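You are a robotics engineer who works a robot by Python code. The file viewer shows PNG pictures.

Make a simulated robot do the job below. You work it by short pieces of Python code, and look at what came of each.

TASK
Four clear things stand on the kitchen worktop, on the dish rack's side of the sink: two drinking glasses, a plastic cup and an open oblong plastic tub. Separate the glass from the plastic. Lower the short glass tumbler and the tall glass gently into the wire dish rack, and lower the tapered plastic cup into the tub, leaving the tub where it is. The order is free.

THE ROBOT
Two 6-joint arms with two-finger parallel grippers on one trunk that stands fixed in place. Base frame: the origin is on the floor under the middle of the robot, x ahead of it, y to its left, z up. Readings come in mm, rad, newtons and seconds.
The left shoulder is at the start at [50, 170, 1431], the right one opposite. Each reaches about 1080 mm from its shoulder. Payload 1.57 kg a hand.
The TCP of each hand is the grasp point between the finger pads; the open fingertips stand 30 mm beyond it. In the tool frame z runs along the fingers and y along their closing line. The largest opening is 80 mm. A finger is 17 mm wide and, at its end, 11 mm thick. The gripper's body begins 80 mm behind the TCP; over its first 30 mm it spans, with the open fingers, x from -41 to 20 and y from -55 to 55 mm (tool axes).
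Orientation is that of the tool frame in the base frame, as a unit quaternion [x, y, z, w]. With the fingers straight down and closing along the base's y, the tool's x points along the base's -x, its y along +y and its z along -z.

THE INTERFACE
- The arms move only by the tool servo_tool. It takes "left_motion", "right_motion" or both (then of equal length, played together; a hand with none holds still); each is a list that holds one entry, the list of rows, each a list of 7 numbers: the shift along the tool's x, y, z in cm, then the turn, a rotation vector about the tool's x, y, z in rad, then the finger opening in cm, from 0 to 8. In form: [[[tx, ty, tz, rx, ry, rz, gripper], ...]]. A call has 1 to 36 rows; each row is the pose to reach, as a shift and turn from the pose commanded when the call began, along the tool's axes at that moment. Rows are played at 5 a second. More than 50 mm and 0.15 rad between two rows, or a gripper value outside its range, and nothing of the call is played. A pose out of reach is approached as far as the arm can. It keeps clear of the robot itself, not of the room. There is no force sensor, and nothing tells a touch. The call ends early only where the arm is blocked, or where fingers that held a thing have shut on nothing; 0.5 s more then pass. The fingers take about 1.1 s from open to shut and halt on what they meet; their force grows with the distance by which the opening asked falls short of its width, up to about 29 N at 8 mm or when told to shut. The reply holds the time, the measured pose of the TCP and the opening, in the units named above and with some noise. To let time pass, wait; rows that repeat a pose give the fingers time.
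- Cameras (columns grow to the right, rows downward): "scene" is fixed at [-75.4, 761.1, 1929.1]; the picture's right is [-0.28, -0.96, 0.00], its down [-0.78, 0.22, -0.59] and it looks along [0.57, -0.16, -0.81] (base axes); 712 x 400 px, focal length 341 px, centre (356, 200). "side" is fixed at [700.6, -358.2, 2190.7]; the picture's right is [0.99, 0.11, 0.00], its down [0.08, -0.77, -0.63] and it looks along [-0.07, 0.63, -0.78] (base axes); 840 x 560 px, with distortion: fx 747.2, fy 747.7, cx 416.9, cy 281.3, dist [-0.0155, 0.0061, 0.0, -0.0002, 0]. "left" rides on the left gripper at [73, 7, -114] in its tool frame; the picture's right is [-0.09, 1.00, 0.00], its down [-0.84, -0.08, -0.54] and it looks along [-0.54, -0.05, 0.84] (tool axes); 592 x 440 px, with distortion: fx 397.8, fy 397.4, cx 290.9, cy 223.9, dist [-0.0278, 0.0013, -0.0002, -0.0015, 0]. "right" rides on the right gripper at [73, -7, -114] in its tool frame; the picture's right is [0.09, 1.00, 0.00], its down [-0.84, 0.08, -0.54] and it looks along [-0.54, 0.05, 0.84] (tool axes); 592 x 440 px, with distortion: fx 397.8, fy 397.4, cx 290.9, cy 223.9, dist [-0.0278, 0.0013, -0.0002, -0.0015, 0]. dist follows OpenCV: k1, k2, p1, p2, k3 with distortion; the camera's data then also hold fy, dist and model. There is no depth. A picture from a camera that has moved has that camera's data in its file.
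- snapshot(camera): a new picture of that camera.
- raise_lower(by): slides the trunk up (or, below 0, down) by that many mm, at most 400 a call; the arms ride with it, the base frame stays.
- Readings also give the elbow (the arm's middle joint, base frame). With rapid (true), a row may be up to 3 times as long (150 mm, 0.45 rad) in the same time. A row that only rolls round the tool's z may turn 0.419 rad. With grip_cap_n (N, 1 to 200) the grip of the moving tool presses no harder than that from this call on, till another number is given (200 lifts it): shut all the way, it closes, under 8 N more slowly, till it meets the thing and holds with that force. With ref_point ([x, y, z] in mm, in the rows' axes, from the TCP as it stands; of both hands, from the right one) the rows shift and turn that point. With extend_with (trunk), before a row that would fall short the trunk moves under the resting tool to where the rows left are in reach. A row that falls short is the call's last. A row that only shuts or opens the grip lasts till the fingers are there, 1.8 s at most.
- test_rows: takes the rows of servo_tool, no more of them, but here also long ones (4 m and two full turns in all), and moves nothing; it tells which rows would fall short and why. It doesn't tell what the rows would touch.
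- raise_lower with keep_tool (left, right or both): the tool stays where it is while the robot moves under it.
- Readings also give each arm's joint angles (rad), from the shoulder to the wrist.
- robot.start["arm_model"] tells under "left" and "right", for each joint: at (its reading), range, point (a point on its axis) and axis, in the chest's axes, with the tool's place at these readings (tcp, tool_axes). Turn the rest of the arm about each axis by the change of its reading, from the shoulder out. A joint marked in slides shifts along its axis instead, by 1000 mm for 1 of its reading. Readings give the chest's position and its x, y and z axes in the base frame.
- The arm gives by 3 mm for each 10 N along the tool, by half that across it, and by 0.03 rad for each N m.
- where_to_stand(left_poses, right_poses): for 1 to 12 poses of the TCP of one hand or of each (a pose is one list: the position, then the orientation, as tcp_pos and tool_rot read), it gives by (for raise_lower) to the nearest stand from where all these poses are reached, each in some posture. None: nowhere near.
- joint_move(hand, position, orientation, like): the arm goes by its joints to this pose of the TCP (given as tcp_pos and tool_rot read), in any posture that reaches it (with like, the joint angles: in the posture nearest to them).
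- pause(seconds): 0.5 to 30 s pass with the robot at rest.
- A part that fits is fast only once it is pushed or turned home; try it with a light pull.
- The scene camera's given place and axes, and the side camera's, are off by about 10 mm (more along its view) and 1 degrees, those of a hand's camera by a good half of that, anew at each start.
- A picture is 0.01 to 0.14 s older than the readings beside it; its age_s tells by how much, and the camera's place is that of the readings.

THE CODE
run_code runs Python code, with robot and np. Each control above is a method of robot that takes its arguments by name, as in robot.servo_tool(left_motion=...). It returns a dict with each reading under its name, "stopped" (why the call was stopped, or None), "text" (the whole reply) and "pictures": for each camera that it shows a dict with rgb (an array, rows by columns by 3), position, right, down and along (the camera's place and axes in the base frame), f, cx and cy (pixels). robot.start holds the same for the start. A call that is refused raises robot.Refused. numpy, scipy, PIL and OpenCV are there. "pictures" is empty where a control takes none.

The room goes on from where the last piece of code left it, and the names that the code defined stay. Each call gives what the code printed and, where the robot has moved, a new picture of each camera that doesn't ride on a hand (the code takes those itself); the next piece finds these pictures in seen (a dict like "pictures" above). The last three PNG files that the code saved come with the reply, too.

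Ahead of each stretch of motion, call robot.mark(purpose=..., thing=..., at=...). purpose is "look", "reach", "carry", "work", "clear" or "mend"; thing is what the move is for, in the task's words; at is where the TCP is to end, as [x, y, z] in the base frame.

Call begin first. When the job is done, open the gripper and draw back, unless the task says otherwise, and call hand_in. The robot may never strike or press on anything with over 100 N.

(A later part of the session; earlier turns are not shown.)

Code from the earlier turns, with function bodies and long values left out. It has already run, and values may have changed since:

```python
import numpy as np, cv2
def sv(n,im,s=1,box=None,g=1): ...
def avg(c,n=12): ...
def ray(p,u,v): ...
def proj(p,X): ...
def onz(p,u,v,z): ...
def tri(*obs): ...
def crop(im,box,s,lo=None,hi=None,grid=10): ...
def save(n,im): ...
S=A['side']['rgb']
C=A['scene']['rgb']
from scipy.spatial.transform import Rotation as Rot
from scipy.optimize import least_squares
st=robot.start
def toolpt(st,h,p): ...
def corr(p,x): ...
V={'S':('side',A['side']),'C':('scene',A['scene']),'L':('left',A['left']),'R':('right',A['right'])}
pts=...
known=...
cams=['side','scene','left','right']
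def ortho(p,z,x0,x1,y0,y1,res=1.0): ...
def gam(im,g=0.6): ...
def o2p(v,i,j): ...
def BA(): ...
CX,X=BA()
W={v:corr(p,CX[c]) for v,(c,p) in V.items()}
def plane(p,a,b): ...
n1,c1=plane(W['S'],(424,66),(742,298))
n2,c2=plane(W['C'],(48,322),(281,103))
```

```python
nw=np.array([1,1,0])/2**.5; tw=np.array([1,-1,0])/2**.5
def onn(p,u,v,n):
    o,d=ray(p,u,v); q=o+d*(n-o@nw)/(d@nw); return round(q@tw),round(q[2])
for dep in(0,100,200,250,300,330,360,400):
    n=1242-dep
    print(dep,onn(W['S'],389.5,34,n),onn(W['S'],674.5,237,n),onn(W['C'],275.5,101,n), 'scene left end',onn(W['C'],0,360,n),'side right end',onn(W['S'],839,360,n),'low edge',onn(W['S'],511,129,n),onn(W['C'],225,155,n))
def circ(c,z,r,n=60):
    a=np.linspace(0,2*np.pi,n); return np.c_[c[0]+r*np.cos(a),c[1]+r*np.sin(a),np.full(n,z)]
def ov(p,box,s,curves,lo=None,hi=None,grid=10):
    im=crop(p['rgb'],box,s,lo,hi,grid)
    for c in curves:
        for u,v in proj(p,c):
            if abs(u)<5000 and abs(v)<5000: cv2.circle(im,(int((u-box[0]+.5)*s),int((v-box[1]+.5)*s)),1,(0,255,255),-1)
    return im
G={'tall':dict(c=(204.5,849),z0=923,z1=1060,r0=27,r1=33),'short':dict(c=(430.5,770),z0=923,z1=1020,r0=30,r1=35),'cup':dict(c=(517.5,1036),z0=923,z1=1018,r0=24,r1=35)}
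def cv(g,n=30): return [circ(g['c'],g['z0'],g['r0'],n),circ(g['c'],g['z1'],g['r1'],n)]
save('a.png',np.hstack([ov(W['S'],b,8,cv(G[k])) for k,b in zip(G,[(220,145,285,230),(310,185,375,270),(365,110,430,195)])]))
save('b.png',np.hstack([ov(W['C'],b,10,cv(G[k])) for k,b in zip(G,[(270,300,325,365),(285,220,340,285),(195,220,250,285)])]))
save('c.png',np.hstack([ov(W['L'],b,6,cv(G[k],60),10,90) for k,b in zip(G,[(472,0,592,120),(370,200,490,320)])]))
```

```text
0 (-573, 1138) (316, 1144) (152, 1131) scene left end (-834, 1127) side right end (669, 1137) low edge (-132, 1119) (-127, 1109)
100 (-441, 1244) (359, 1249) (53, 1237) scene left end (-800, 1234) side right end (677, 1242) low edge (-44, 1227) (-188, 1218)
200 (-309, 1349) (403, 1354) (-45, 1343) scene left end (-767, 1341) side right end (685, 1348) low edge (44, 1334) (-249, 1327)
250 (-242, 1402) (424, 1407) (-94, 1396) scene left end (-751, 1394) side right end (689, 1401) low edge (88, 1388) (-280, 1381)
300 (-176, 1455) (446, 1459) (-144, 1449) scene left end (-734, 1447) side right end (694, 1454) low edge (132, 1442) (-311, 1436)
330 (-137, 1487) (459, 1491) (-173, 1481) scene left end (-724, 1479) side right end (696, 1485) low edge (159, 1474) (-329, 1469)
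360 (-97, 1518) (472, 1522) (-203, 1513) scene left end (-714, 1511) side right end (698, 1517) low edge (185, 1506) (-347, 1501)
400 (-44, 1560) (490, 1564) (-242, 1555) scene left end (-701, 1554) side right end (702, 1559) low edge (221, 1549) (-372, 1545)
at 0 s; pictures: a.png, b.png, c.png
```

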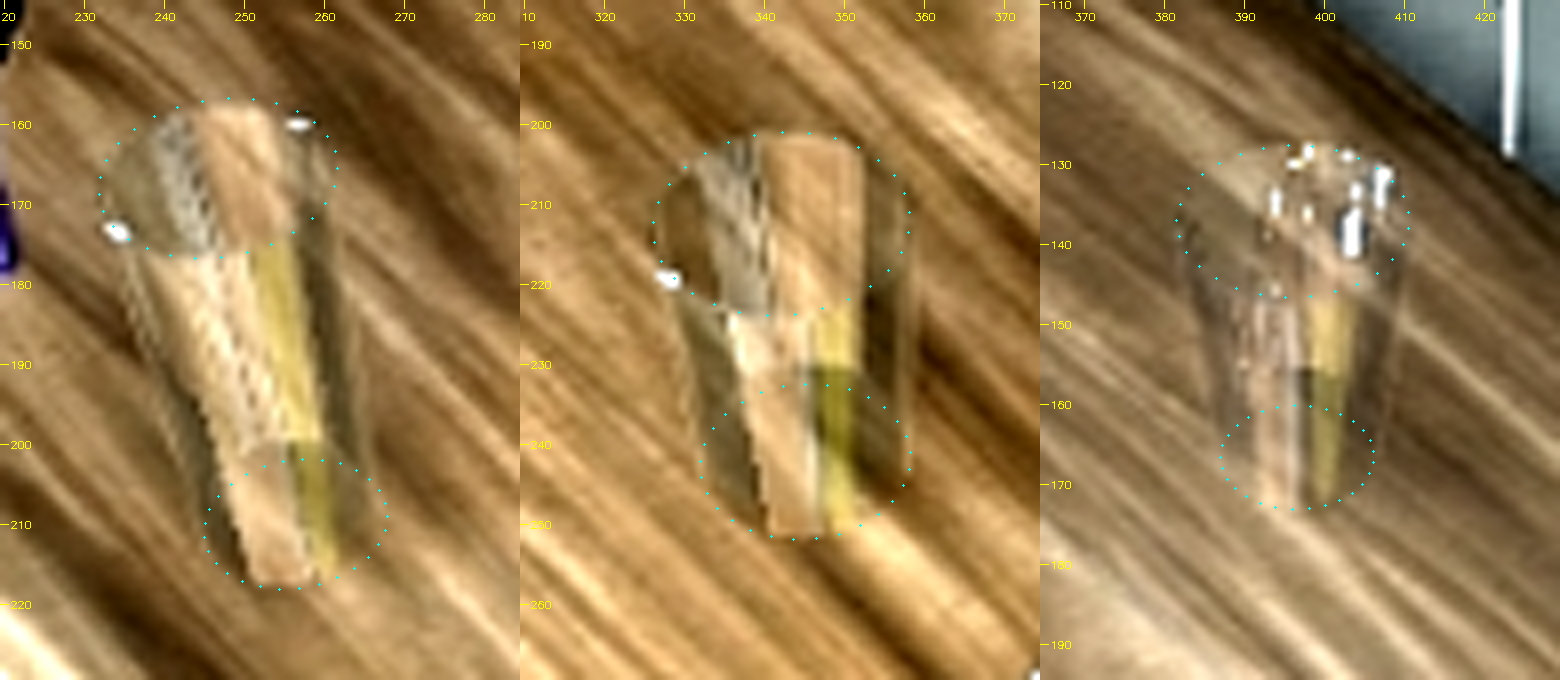

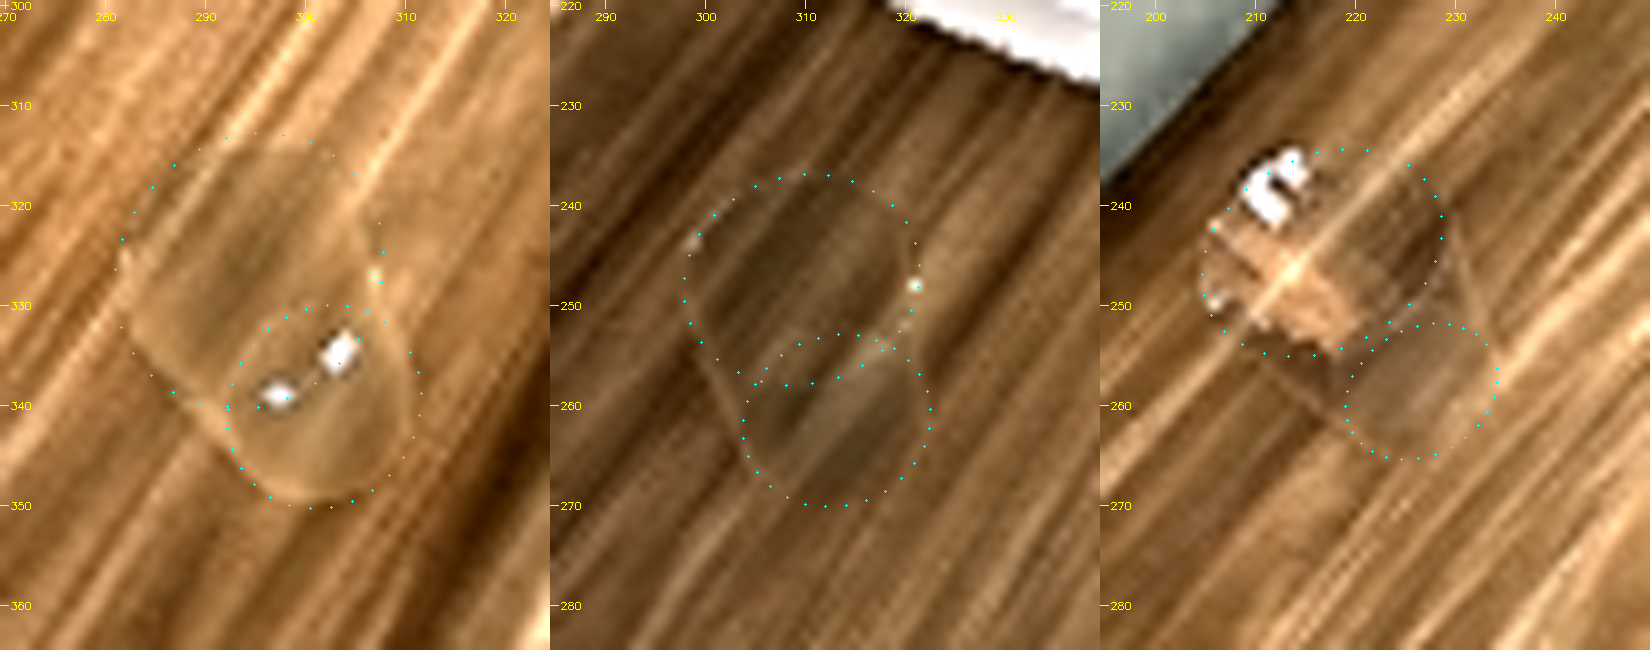

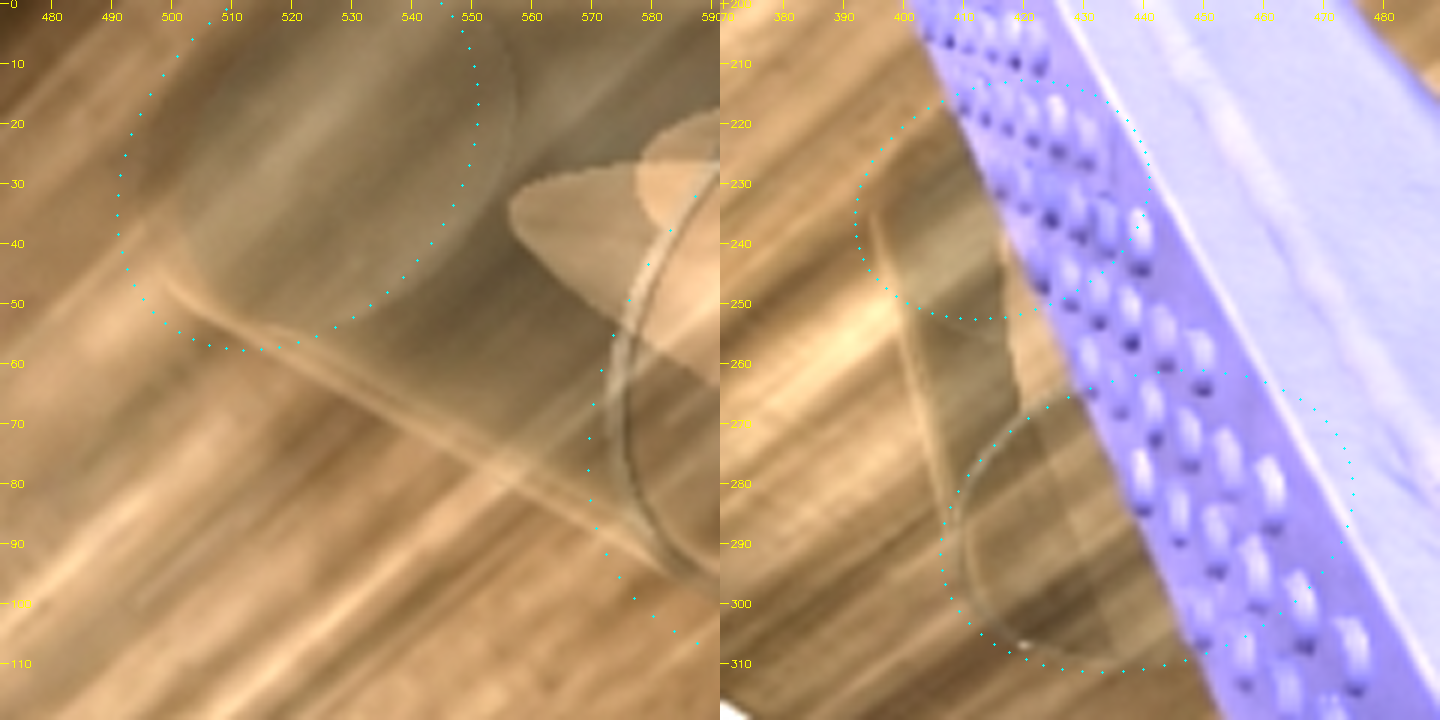

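```python
pS=plane(W['S'],(492.8,409),(656.2,415.3));pR=plane(W['R'],(589.1,200.2),(523.6,330.2));pC=plane(W['C'],(369.5,105.2),(396.6,151.6))
for x in(790,930,1080):
    print([np.linalg.solve([a[0],b[0],[1,0,0]],[a[1],b[1],x]).round(1) for a,b in((pS,pC),(pR,pC))])
print('ridge top',tri((W['S'],494.5,436),(W['C'],414.5,142.5)),tri((W['S'],668,441),(W['C'],384.5,94.5)))
for z in(938,942):
    print(z,[onz(W['S'],u,v,z).round(1) for u,v in[(491.8,375),(492.6,409),(493,436.5),(494.5,486),(649.3,381),(656,415),(661,443)]])
# tub rim / floor centres
print('tub rim',tri((W['S'],405.7,269),(W['C'],334.5,206.2)),'floor',tri((W['S'],405.8,285.6),(W['C'],335.5,214.8)))
save('a.png',gam(ortho(W['S'],941,740,1140,150,550,0.33),0.8))
for dz in(1,2,3,4,5,7,10,15):
    r=robot.test_rows(left_motion=[[[0,0,dz,0,0,0,8]]]); print(dz,r['text'][:400])
print(r.keys())
```

```text
[array([790. , 359.9, 945.5]), array([790. , 358.1, 941.6])]
[array([930. , 368.8, 944.9]), array([930. , 367.6, 942.4])]
[array([1080. ,  378.3,  944.2]), array([1080. ,  377.8,  943.2])]
ridge top (array([786.7, 288.5, 976. ]), [2.0, 2.0]) (array([1095.9,  308.2,  978.9]), [0.3, 0.3])
938 [array([777.7, 439.5, 938. ]), array([782.2, 363.7, 938. ]), array([785.1, 305.8, 938. ]), array([791.5, 208.8, 938. ]), array([1086.3,  458.3,  938. ]), array([1092. ,  383.3,  938. ]), array([1095.5,  324.9,  938. ])]
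942 [array([777.4, 436.9, 942. ]), array([781.9, 361.4, 942. ]), array([784.8, 303.7, 942. ]), array([791.2, 207. , 942. ]), array([1085.1,  455.7,  942. ]), array([1090.8,  380.9,  942. ]), array([1094.3,  322.7,  942. ])]
tub rim (array([582.7, 659.3, 977.5]), [0.0, 0.0]) floor (array([583.1, 658.5, 922.8]), [0.5, 0.5])
1 left hand would fall short: row 1 (row 1: the arm can't take that pose from this posture; short by 10.0 mm and 0.0 rad; no clear posture reaches the last pose from here; with extend_with the robot looks for a place from which the rows are in reach)
2 left hand would fall short: row 1 (row 1: the arm can't take that pose from this posture; short by 20.0 mm and 0.0 rad; no clear posture reaches the last pose from here; with extend_with the robot looks for a place from which the rows are in reach)
3 left hand would fall short: row 1 (row 1: the arm can't take that pose from this posture; short by 30.0 mm and 0.0 rad; no clear posture reaches the last pose from here; with extend_with the robot looks for a place from which the rows are in reach)
4 left hand would fall short: row 1 (row 1: the arm can't take that pose from this posture; short by 39.0 mm and 0.0 rad; no clear posture reaches the last pose from here; with extend_with the robot looks for a place from which the rows are in reach)
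5 left hand would fall short: row 1 (row 1: the arm can't take that pose from this posture; short by 49.0 mm and 0.0 rad; the last pose is in reach with the trunk moved by -50.0 mm; with extend_with the robot looks for a place from which the rows are in reach)
7 left hand would fall short: row 1 (row 1: the arm can't take that pose from this posture; short by 70.0 mm and 0.0 rad; no clear posture reaches the last pose from here; with extend_with the robot looks for a place from which the rows are in reach)
10 left hand would fall short: row 1 (row 1: the arm can't take that pose from this posture; short by 99.0 mm and 0.0 rad; the last pose is in reach with the trunk moved by -100.0 mm; with extend_with the robot looks for a place from which the rows are in reach)
15 left hand would fall short: row 1 (row 1: the arm can't take that pose from this posture; short by 149.0 mm and 0.0 rad; the last pose is in reach with the trunk moved by -150.0 mm; with extend_with the robot looks for a place from which the rows are in reach)
dict_keys(['stopped', 'text', 'left hand would fall short', 'pictures'])
at 0 s; pictures: scene, side, a.png
```

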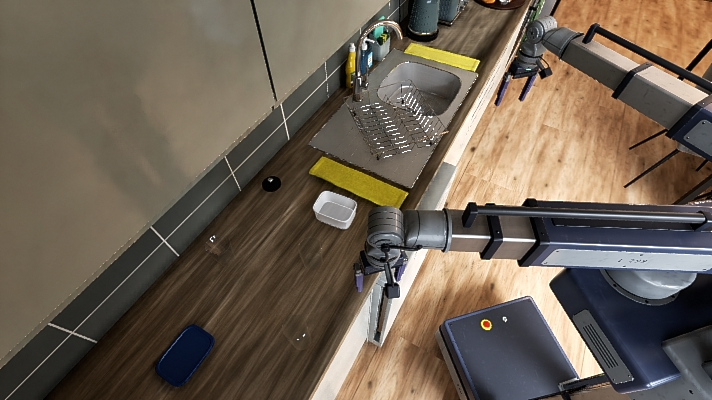

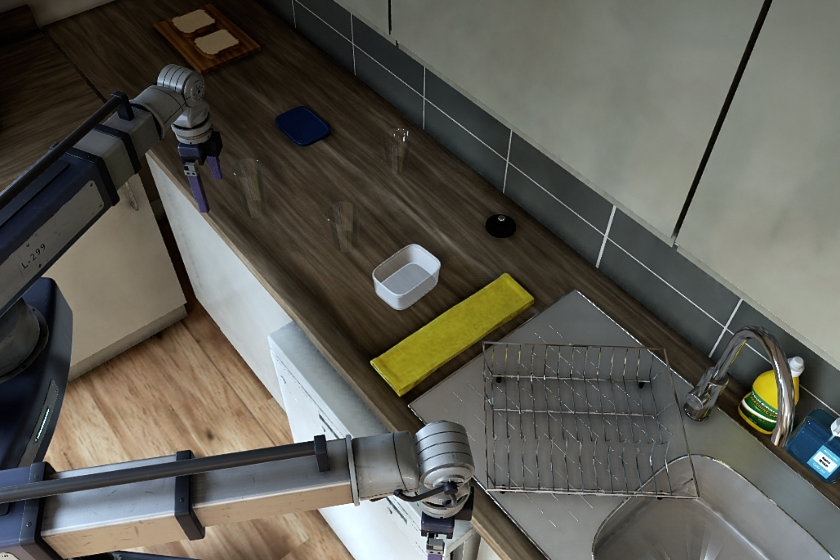

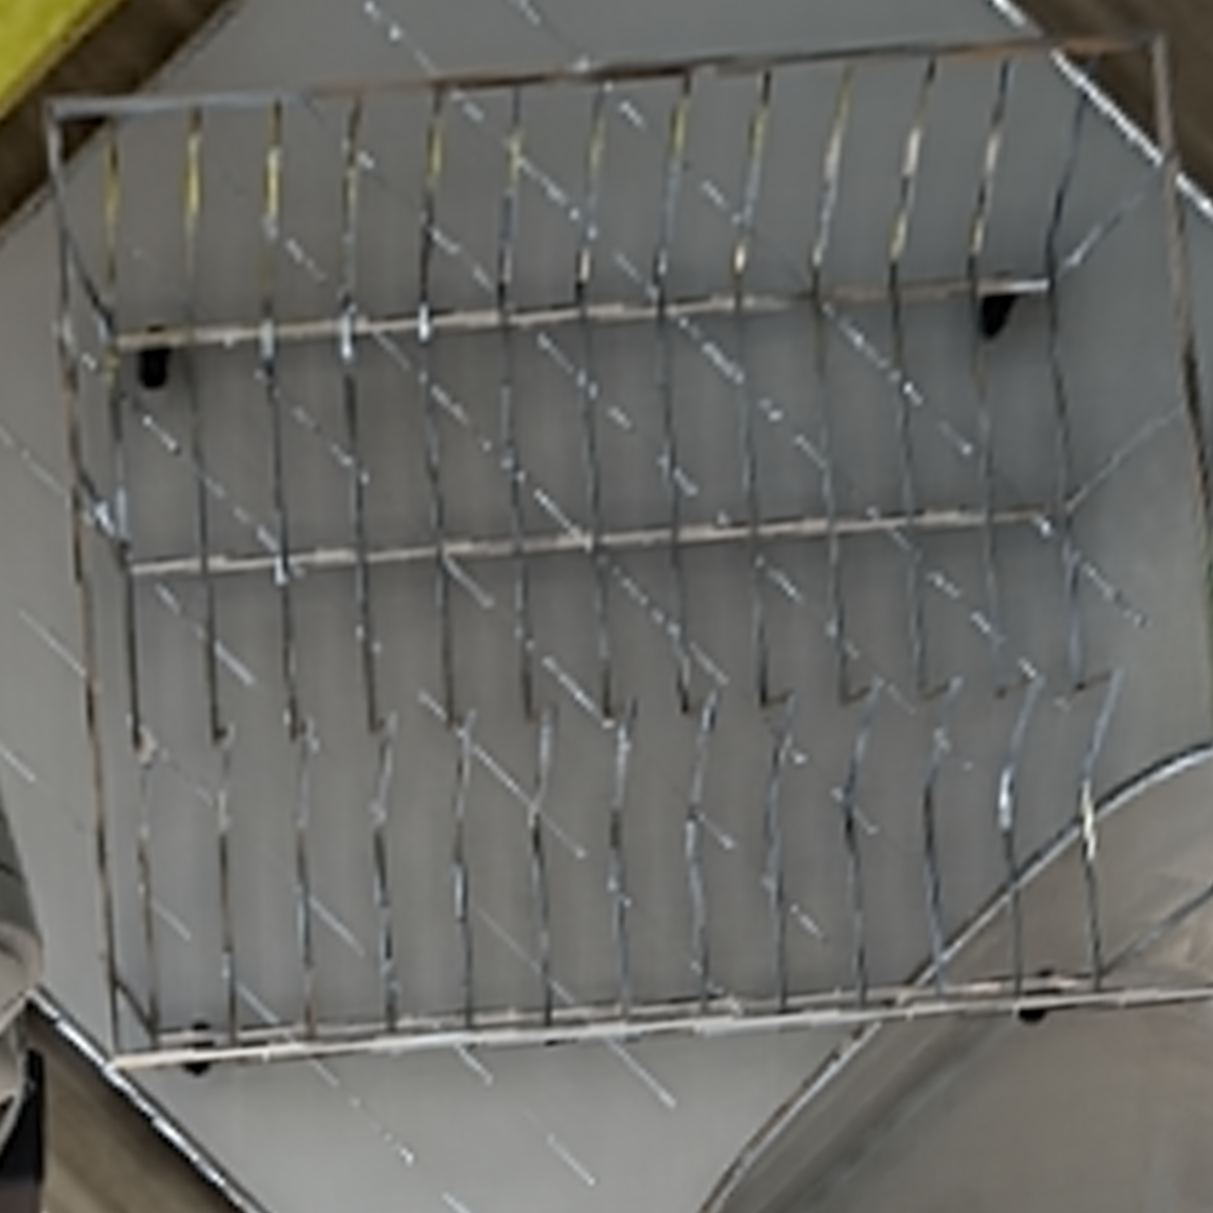

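```python
SH=np.array([50.,170.]);LT=220.
def polar(xy): d=np.array(xy[:2])-SH; return np.arctan2(d[1],d[0]),np.hypot(*d)
def pose(q,zw):  # q = bearing, radial of TCP, tilt, wrist yaw
    b,r,th,yw=q
    R=Rot.from_euler('z',b)*Rot.from_euler('y',-th)*Rot.from_euler('z',yw)*Rot.from_quat([0,1,0,0])
    return np.r_[SH+r*np.array([np.cos(b),np.sin(b)]),zw-LT*np.cos(th)],R
cur={'q':np.array([1.25,491.5,0,-1.25]),'zw':1431.,'g':8.}
def rows_for(qs,gs):
    p0,R0=pose(cur['q'],cur['zw']);rows=[]
    for q,g in zip(qs,gs):
        p,R=pose(q,cur['zw']); rows.append([*(R0.inv().apply(p-p0)/10),*(R0.inv()*R).as_rotvec(),g])
    return [[float(x) for x in r] for r in rows]
def prof(n,a=0.3):
    t=(np.arange(1000)+.5)/1000; v=np.sin(np.pi/2*np.clip(np.minimum(t,1-t)/a,0,1))**1.5
    s=np.r_[0,np.cumsum(v)];s/=s[-1]; return np.interp(np.arange(1,n+1)/n,np.linspace(0,1,1001),s)
def show(r):
    p,R=pose(cur['q'],cur['zw'])
    print('t',r['clock'],'stopped',r['stopped'],'tcp',r['left_tcp_pos'],'cmd',p.round(1),'rot err',(Rot.from_quat(r['left_tool_rot'])*R.inv()).as_rotvec().round(3),'gap',r['left_finger_gap'],'J',r['left_joint angles'],'right',r['right_tcp_pos'],'chest',r['chest position'])
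def go(q,n,g=None,test=False,bulge=0,**kw):
    q=np.array(q,float);s=prof(n);g=cur['g'] if g is None else g
    qs=[cur['q']+(q-cur['q'])*x+np.array([0,bulge*4*x*(1-x),0,0]) for x in s]; gs=[cur['g']+(g-cur['g'])*x for x in s]
    rows=rows_for(qs,gs)
    ps=[pose(x,0) for x in [cur['q']]+qs]
    ms=max(np.linalg.norm(a[0]-b[0]) for a,b in zip(ps,ps[1:]));mr=max((a[1].inv()*b[1]).magnitude() for a,b in zip(ps,ps[1:]))
    t=robot.test_rows(left_motion=[rows])['text']; print('step',round(ms,1),round(mr,3),t[:300])
    if test: return
    assert 'short by' not in t
    r=robot.servo_tool(left_motion=[rows],**kw); cur['q']=q;cur['g']=g; show(r); return r
def lift(dz):
    r=robot.raise_lower(by=float(dz)); cur['zw']+=dz; show(r); return r
def grip(g,n=1,**kw):
    r=robot.servo_tool(left_motion=[[[0,0,0,0,0,0,g]]*n],**kw); cur['g']=g; show(r); return r
TH=np.radians(20)
b,rr=polar((204.5,850))
q1=[b,rr-100,TH,0]
go(q1,15,test=True)
robot.mark(purpose='reach',thing='tall glass',at=[204.5,850,1035])
r=lift(-188); print(r['text'])
r=go(q1,15)
L1=avg('left'); V['L1']=('left',L1); W['L1']=corr(L1,CX['left']); R1=r
G['tall'].update(c=(204.5,850),r1=31.5,r0=26)
save('a.png',ov(W['L1'],(0,0,592,440),2.7,cv(G['tall'],60),0,150,20))
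```

```text
step 11.0 0.126 every row is in reach
t 2.7 stopped None tcp [205.2, 637.7, 1022.2] cmd [ 205.   636.4 1023. ] rot err [-0.002  0.     0.002] gap 80.0 J [1.25, 0.0, 0.045, 0.045, 0.0, -1.573, -1.25] right [695.8, 13.4, 1022.6] chest [-0.4, 0.2, 1241.7]
clock: 2.7
left_tcp_pos: [205.2, 637.7, 1022.2]
left_tool_rot: [-0.001, 1.0, -0.001, 0.0]
left_finger_gap: 80.0
left_joint angles: [1.25, 0.0, 0.045, 0.045, 0.0, -1.573, -1.25]
left_elbow: [173.6, 541.8, 1243.6]
right_tcp_pos: [695.8, 13.4, 1022.6]
right_tool_rot: [0.0, 1.0, -0.001, 0.0]
right_finger_gap: 80.1
right_joint angles: [-0.278, 0.0, 0.126, 0.147, -0.002, -1.571, 0.278]
right_elbow: [598.0, -16.3, 1244.5]
trunk travel left (down, up): [-748.0, 222.0]
chest position: [-0.4, 0.2, 1241.7]
chest axes: [[1.0, 0.0, 0.0], [0.0, 1.0, -0.0008], [0.0, 0.0008, 1.0]]
step 11.0 0.126 every row is in reach
t 6.8 stopped None tcp [182.5, 751.1, 1034.5] cmd [ 182.3  752.5 1036.3] rot err [0.005 0.003 0.001] gap 80.0 J [1.346, 0.0, 0.059, 0.059, -0.005, -1.218, 0.003] right [695.9, 13.4, 1022.1] chest [-0.4, 0.3, 1241.2]
at 7 s; pictures: scene, side, a.png
```

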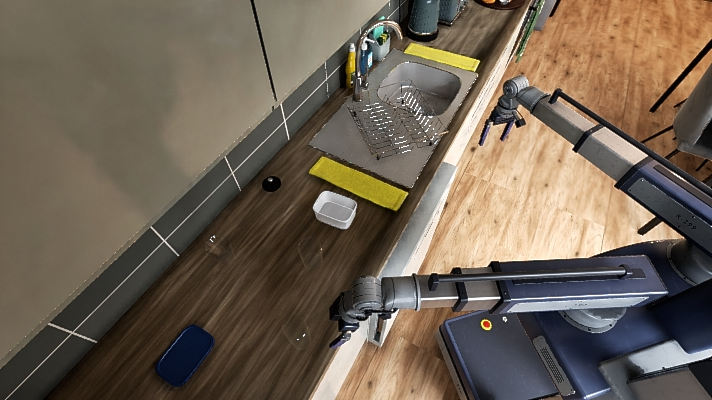

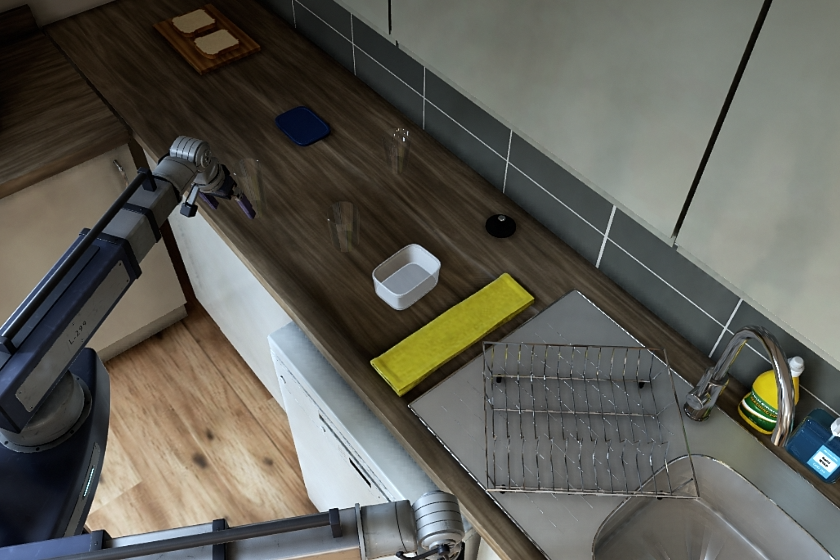

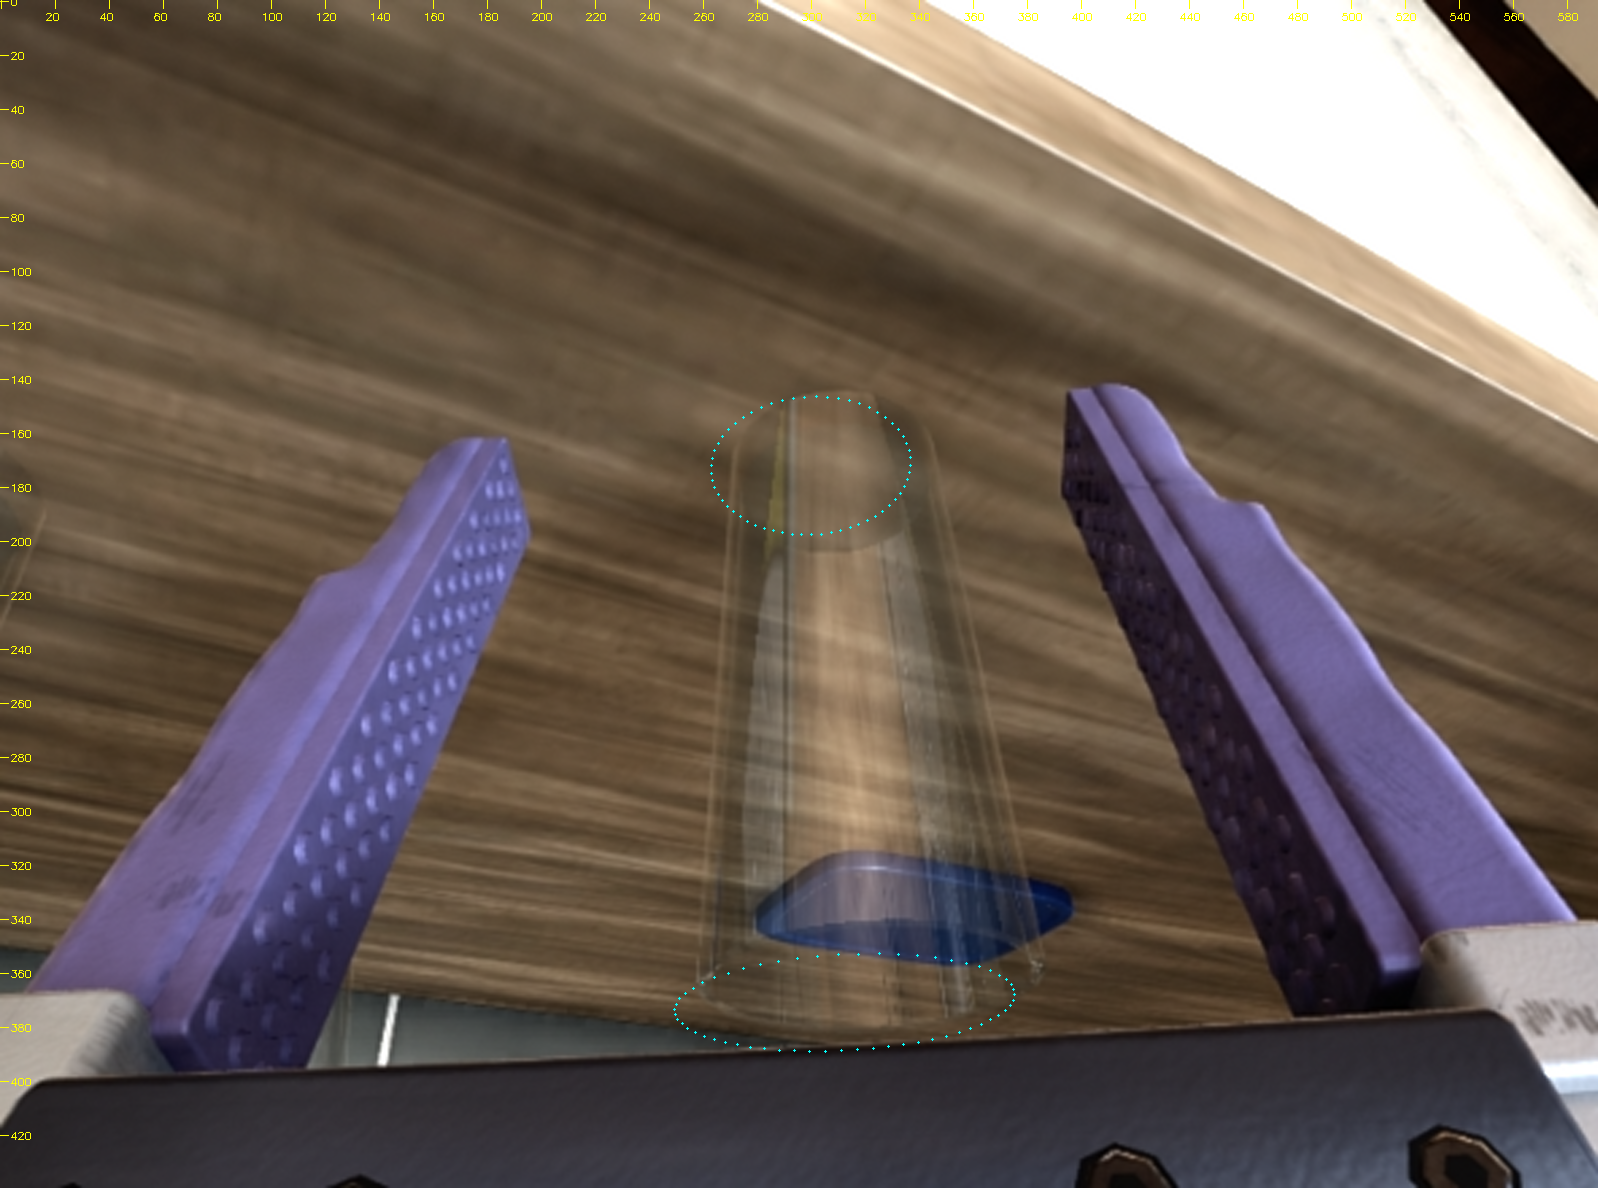

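```python
S1=avg('side',4);C1=avg('scene',4)
save('a.png',crop(L1['rgb'],(230,130,410,400),5.5,15,90))
def fingers(r,h='left'):
    g=r[h+'_finger_gap']/2; return [np.array([toolpt(r,h,[x,s*y,30]) for x in(-8.5,8.5) for y in(g,g+11) for s in(-1,1)])]
save('b.png',np.hstack([ov(corr(S1,CX['side']),(190,150,280,240),9,fingers(R1),0,150),ov(corr(C1,CX['scene']),(300,280,390,370),9,fingers(R1),0,150)]))
save('c.png',ov(corr(C1,CX['scene']),(460,90,540,170),10,fingers(R1,'right'),0,250))
```

```text
at 7 s; pictures: a.png, b.png, c.png
```

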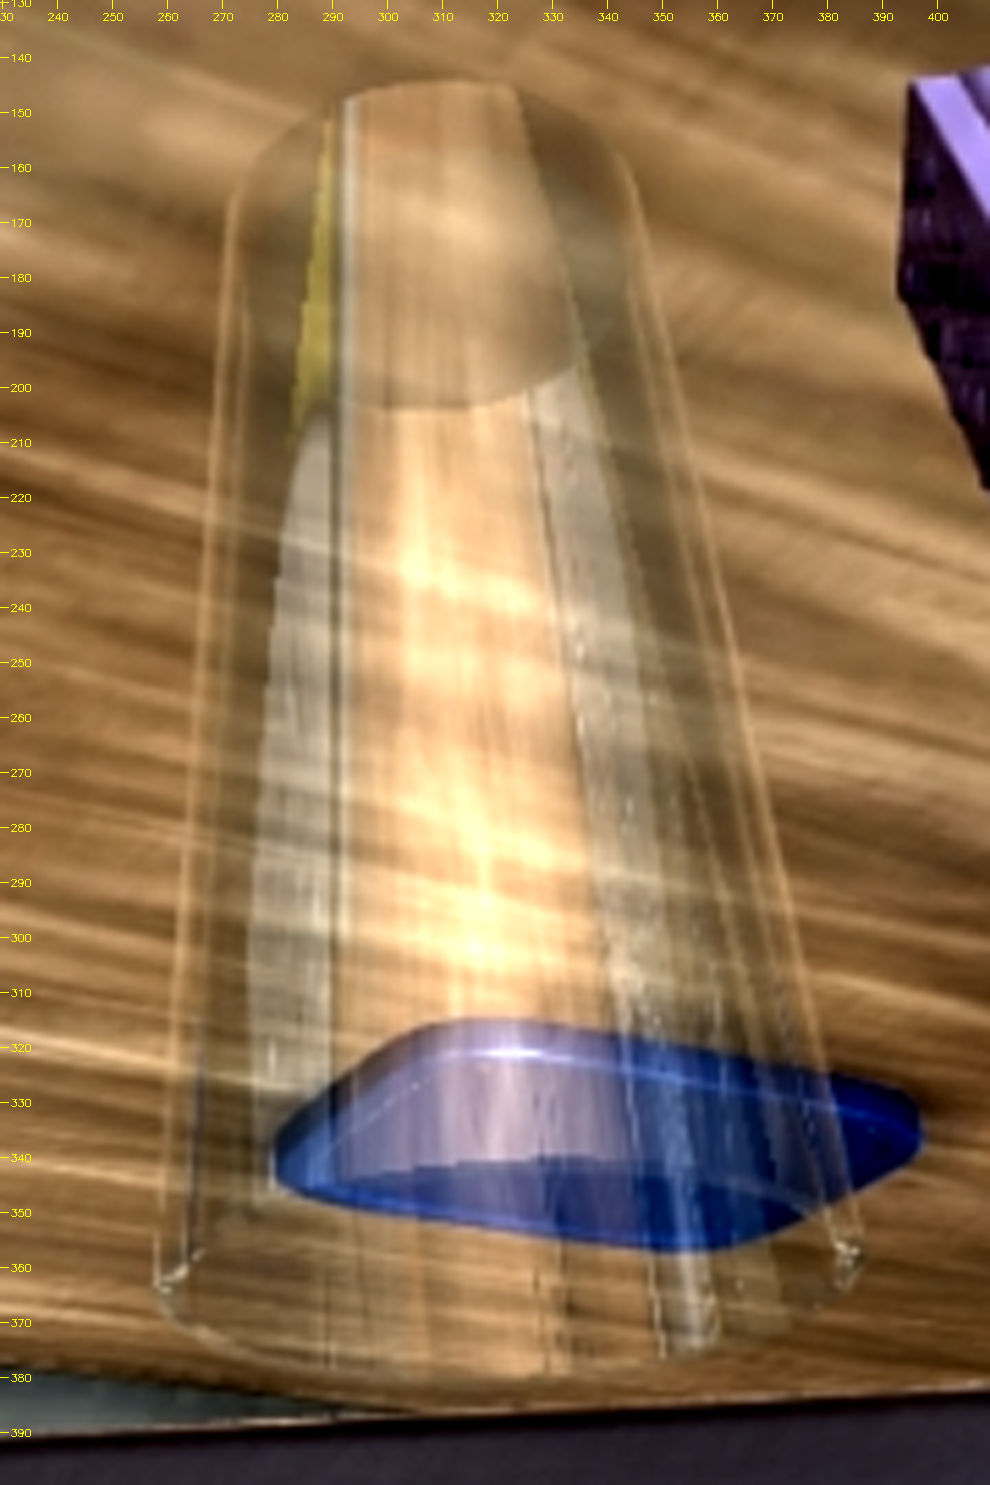

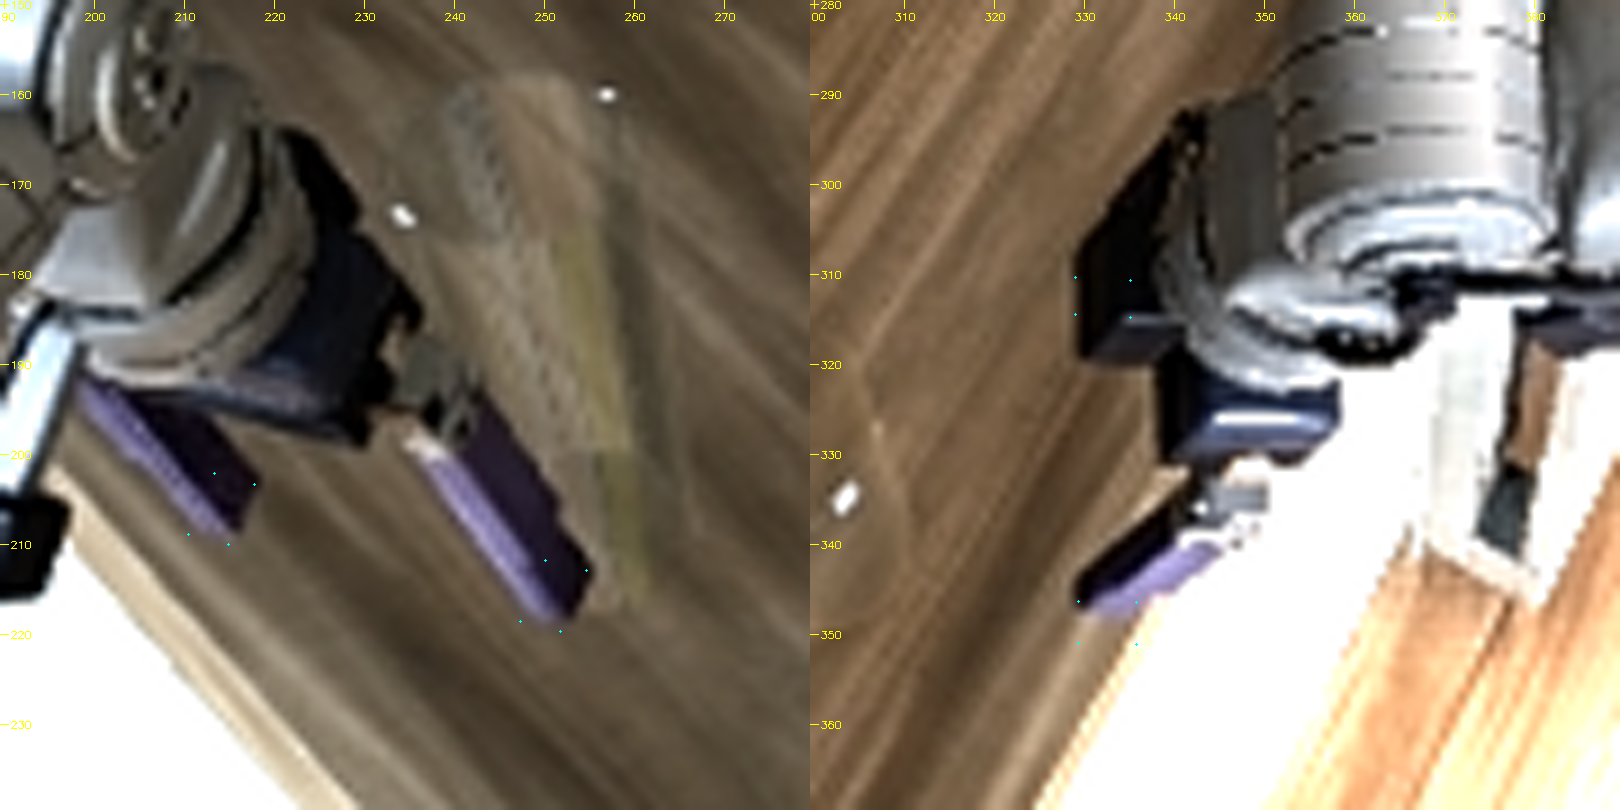

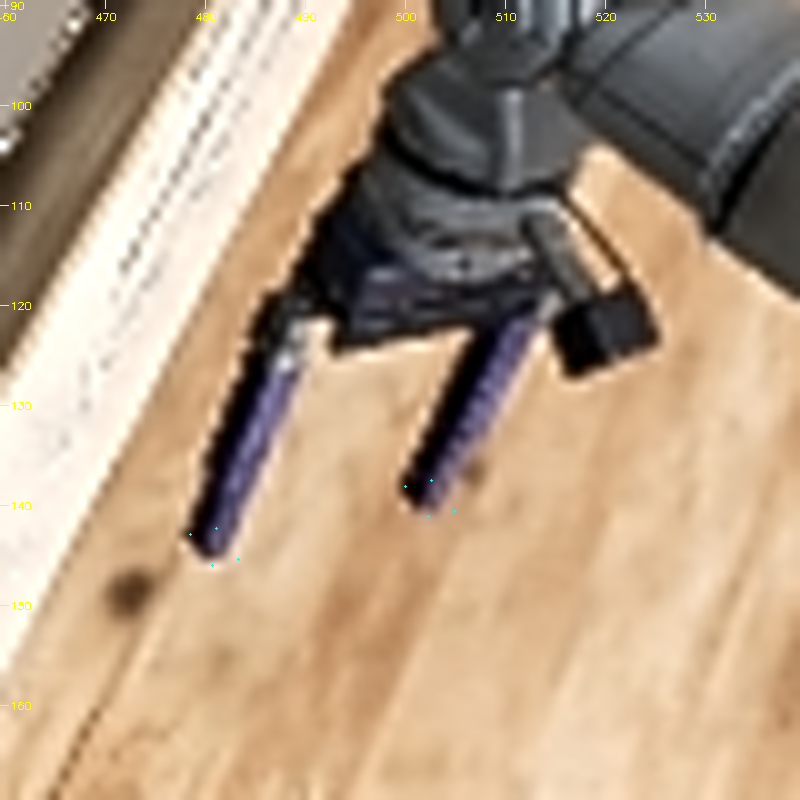

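```python
print([proj(W['L1'],X[k]).round(1) for k in('t0','t1','t2')])
pts['t1']['L1']=(146.2,368)
known=[k for k in known if k[0]!='L']
known+=[('S',toolpt(R1,'left',[8.5,40,30]),(215.5,208.6)),('S',toolpt(R1,'left',[-8.5,40,30]),(217.8,203)),('S',toolpt(R1,'left',[0,-45.5,30]),(251.5,214.8)),('C',toolpt(R1,'right',[0,45.5,30]),(480.3,143.5)),('C',toolpt(R1,'right',[0,-45.5,30]),(501.8,138.7)),('C',toolpt(R1,'left',[0,45.5,30]),(332,346.8))]
sym=[((185.8,162.8),(395.4,144),(8.5,30),1.5),((195,198.4),(392.8,181.7),(-8.5,30),1.5),((69.1,382.8),(511,356.9),(12,-65),50)]
CP={'tall':[('L1',1,[(257.5,364),(386.5,358),(310,380.5),(340,379),(270,374),(375,369),(330,340),(300,342.5)]),('L1',0,[(312,144),(293,147.3),(335,152),(279,155),(271,170),(345.5,166)]),
('L',1,[(572.7,66.2),(578.2,44.5),(588.2,27.8),(577.3,87.8)]),('S',1,[(247,157.8),(232,168),(260.3,166),(244,176.5)]),('S',0,[(254,217.7),(245,209),(266.3,207)]),('C',1,[(296,314),(281.8,327)]),('C',0,[(301,349.7),(310.6,340),(294,346)])],
'short':[('L',1,[(408,289),(419,267),(412,302),(435,310)]),('S',1,[(342,201),(326,212),(358,211),(341,223.5)]),('S',0,[(344,251.5),(332.3,242),(358.3,240)]),('C',1,[(310,236.7),(297.8,247),(321.3,247)]),('C',0,[(313,269.6),(305.3,266),(322.6,261)])]}
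from scipy.spatial import cKDTree
def cdist(p,c,z,r,uvs):
    out=[]
    for u,v in uvs:
        q=onz(p,u,v,z); d=q[:2]-c; a=np.arctan2(d[1],d[0])+np.array([-.01,0,.01])
        e=proj(p,np.c_[c[0]+r*np.cos(a),c[1]+r*np.sin(a),np.full(3,z)]); t=e[2]-e[0];t/=np.linalg.norm(t)
        w=np.array([u,v])-e[1]; out.append(w[0]*t[1]-w[1]*t[0])
    return np.array(out)
def BA():
    names=list(pts);gn=list(CP);hv=[v for v in V if V[v][0]=='left']
    X0=np.array([tri(*[(W[v],*uv) for v,uv in pts[k].items()])[0] for k in names])
    n1=24+X0.size;n2=n1+6;n3=n2+5*len(gn)
    def un(x):
        cx={c:x[6*i:6*i+6] for i,c in enumerate(cams)}
        Wn={v:corr(p,cx[c]) for v,(c,p) in V.items()}
        for i,v in enumerate(hv): Wn[v]=corr(Wn[v],x[n3+1+6*i:n3+7+6*i])
        return cx,Wn,dict(zip(names,x[24:n1].reshape(-1,3))),x[n1:n2].reshape(3,2),x[n2:n3].reshape(-1,5),x[n3]
    def res(x):
        cx,W,X,sy,gg,zt=un(x);r=[]
        for k in names:
            for v,uv in pts[k].items(): r+=list((proj(W[v],X[k])[0]-uv)/0.7)
        for v,Xk,uv in known: r+=list((proj(W[v],Xk)[0]-uv)/(1.0 if V[v][0] in('side','scene') else 3))
        WL=corr(V['L'][1],cx['left'])
        for (a,b_,pr,sg),s in zip(sym,sy):
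            r+=list(proj(WL,toolpt(st,'left',[s[0],-40,s[1]]))[0]-a)+list(proj(WL,toolpt(st,'left',[s[0],40,s[1]]))[0]-b_)+list((s-pr)/sg)
        for k,g in zip(gn,gg):
            for v,top,uvs in CP[k]: r+=list(cdist(W[v],g[:2],g[2] if top else zt,g[4] if top else g[3],uvs)/(0.6 if v in'SC' else 1.0))
        for c in cams:
            s=1 if c in('side','scene') else .55
            r+=list(cx[c][:3]/(np.array([7,7,12])*s))+list(cx[c][3:]/(0.012*s))
        r+=list(x[n3+1:]/np.tile([.5,.5,.5,.0015,.0015,.0015],len(hv)))
        r+=[(X['plFL'][2]-X['plBL'][2])/1,(X['plFL'][2]-X['plFR'][2])/1,(X['plFL'][2]-3-zt)/1.5]
        r+=[(zt-X[k][2])/1.5 for k in('t1','t2','t3')]
        r+=[(X['r1'][2]-X[k][2])/1.5 for k in('r2','r3','r4')]+[(X['f1'][2]-X[k][2])/2 for k in('f2','f3','f4')]
        return np.array(r)
    x0=np.r_[np.concatenate([CX[c] for c in cams]),X0.ravel(),np.ravel([s[2] for s in sym]),np.ravel([[*G[k]['c'],G[k]['z1'],G[k]['r0'],G[k]['r1']] for k in gn]),922,np.zeros(6*len(hv))]
    s=least_squares(res,x0,x_scale='jac',loss='soft_l1',max_nfev=25)
    cx,Wn,X,sy,gg,zt=un(s.x)
    print('cost',s.cost,len(s.fun),'max',np.abs(s.fun).max(),'zt',zt,sy.round(1))
    for c in cams: print(c,cx[c][:3].round(1),np.degrees(cx[c][3:]).round(2))
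    print({k:X[k].round(1).tolist() for k in X})
    for k,g in zip(gn,gg): G[k]=dict(c=g[:2].round(1),z0=round(zt,1),z1=g[2].round(1),r0=g[3].round(1),r1=g[4].round(1)); print(k,g.round(1))
    return cx,Wn,X
CX,W,X=BA()
save('a.png',ov(W['L1'],(230,130,410,400),4,cv(G['tall'],60),15,90))
```

```text
[array([[308.9, 386.2]]), array([[141.1, 366.8]]), array([[-95.7, 339.6]])]
cost 42.75767291202823 259 max 3.796044446977415 zt 919.3555102998197 [[  8.8  28.8]
 [ -7.4  29.3]
 [  8.6 -67.7]]
side [ 2.1  1.9 -0.4] [ 0.08  0.41 -0.1 ]
scene [-6.1 -6.5  3.2] [-0.95 -0.26 -0.06]
left [1.5 2.3 3.1] [-0.63 -0.53  0.01]
right [-0.5 -1.7  0.7] [-0.61 -0.08 -0.33]
{'plFL': [618.5, 363.8, 921.5], 'plBL': [948.7, 688.9, 921.4], 'plFR': [1186.8, -207.6, 921.5], 'tw1': [594.5, 386.4, 931.0], 'tw2': [858.8, 646.1, 930.5], 'tw3': [795.8, 714.4, 928.1], 'f1': [790.7, 437.5, 922.8], 'f2': [1070.7, 454.9, 922.2], 'f3': [805.0, 207.3, 922.9], 'f4': [1084.5, 224.6, 922.9], 'r1': [751.9, 468.4, 1006.9], 'r2': [1098.0, 490.2, 1005.4], 'r4': [1124.4, 191.4, 1007.9], 'r3': [774.8, 167.1, 1011.5], 'plug': [779.9, 858.5, 951.4], 'estop': [210.0, 38.1, 234.1], 't1': [567.6, 1190.8, 919.5], 't2': [783.9, 974.0, 919.3], 't3': [1000.0, 758.2, 919.1], 'x2': [784.1, 972.5, 1021.8], 'x3': [998.0, 758.5, 1022.3], 'lid': [250.0, 1165.4, 925.0], 'plb': [782.0, 859.5, 921.5], 't0': [352.0, 1406.3, 921.1], 'x0': [352.0, 1405.3, 1023.3], 'x1': [566.8, 1189.6, 1022.9]}
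tall [ 200.1  851.7 1053.3   25.9   32.3]
short [ 428.4  772.1 1015.4   29.7   35.5]
at 7 s; pictures: a.png
```

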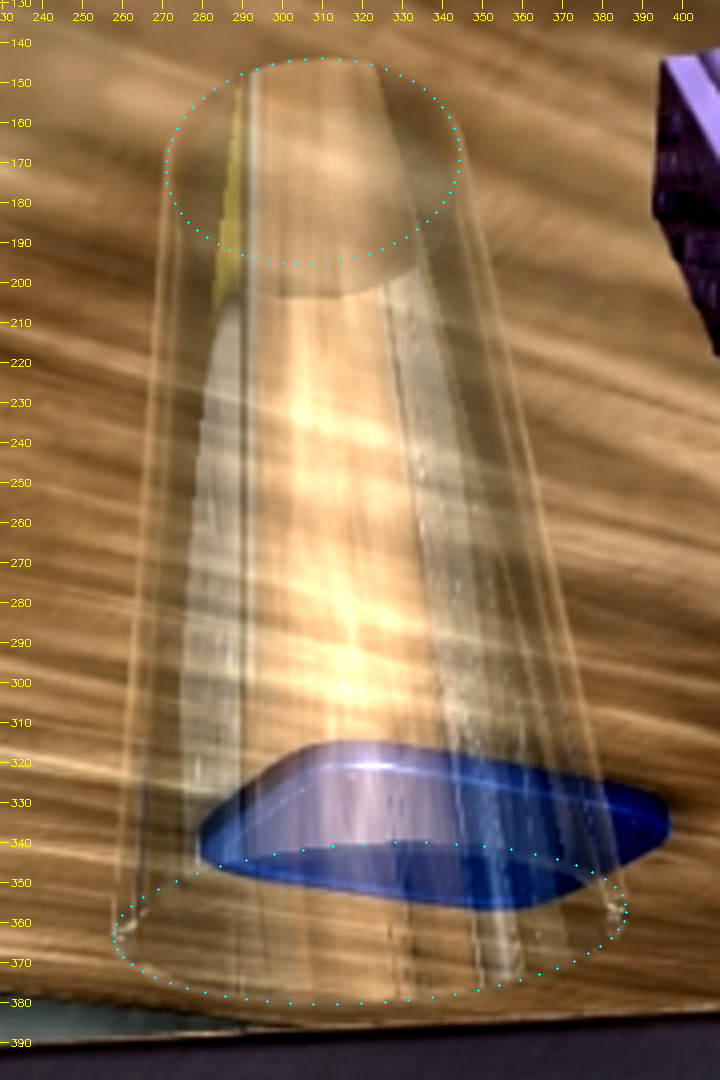

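```python
b,rr=polar(G['tall']['c'])
robot.mark(purpose='reach',thing='tall glass',at=[200,852,1035])
r=go([b,rr+1,TH,0],7)
r=grip(0,grip_cap_n=16); R2=r
L2=avg('left',6); W['L2']=corr(L2,CX['left'])
save('a.png',ov(W['L2'],(0,0,592,440),2.5,cv(G['tall'],80),0,130,20))
```

```text
step 19.8 0.001 every row is in reach
t 8.9 stopped None tcp [200.2, 852.5, 1033.6] cmd [ 200.3  852.7 1036.3] rot err [0.002 0.004 0.003] gap 80.0 J [1.353, 0.0, 0.112, 0.112, -0.005, -1.22, 0.005] right [695.9, 13.6, 1022.1] chest [-0.3, 0.5, 1241.2]
t 10.3 stopped None tcp [200.2, 852.1, 1033.6] cmd [ 200.3  852.7 1036.3] rot err [ 0.003 -0.     0.004] gap 63.3 J [1.354, 0.0, 0.11, 0.11, -0.002, -1.22, 0.003] right [695.9, 13.5, 1022.1] chest [0.4, 0.2, 1241.5]
at 10 s; pictures: scene, side, a.png
```

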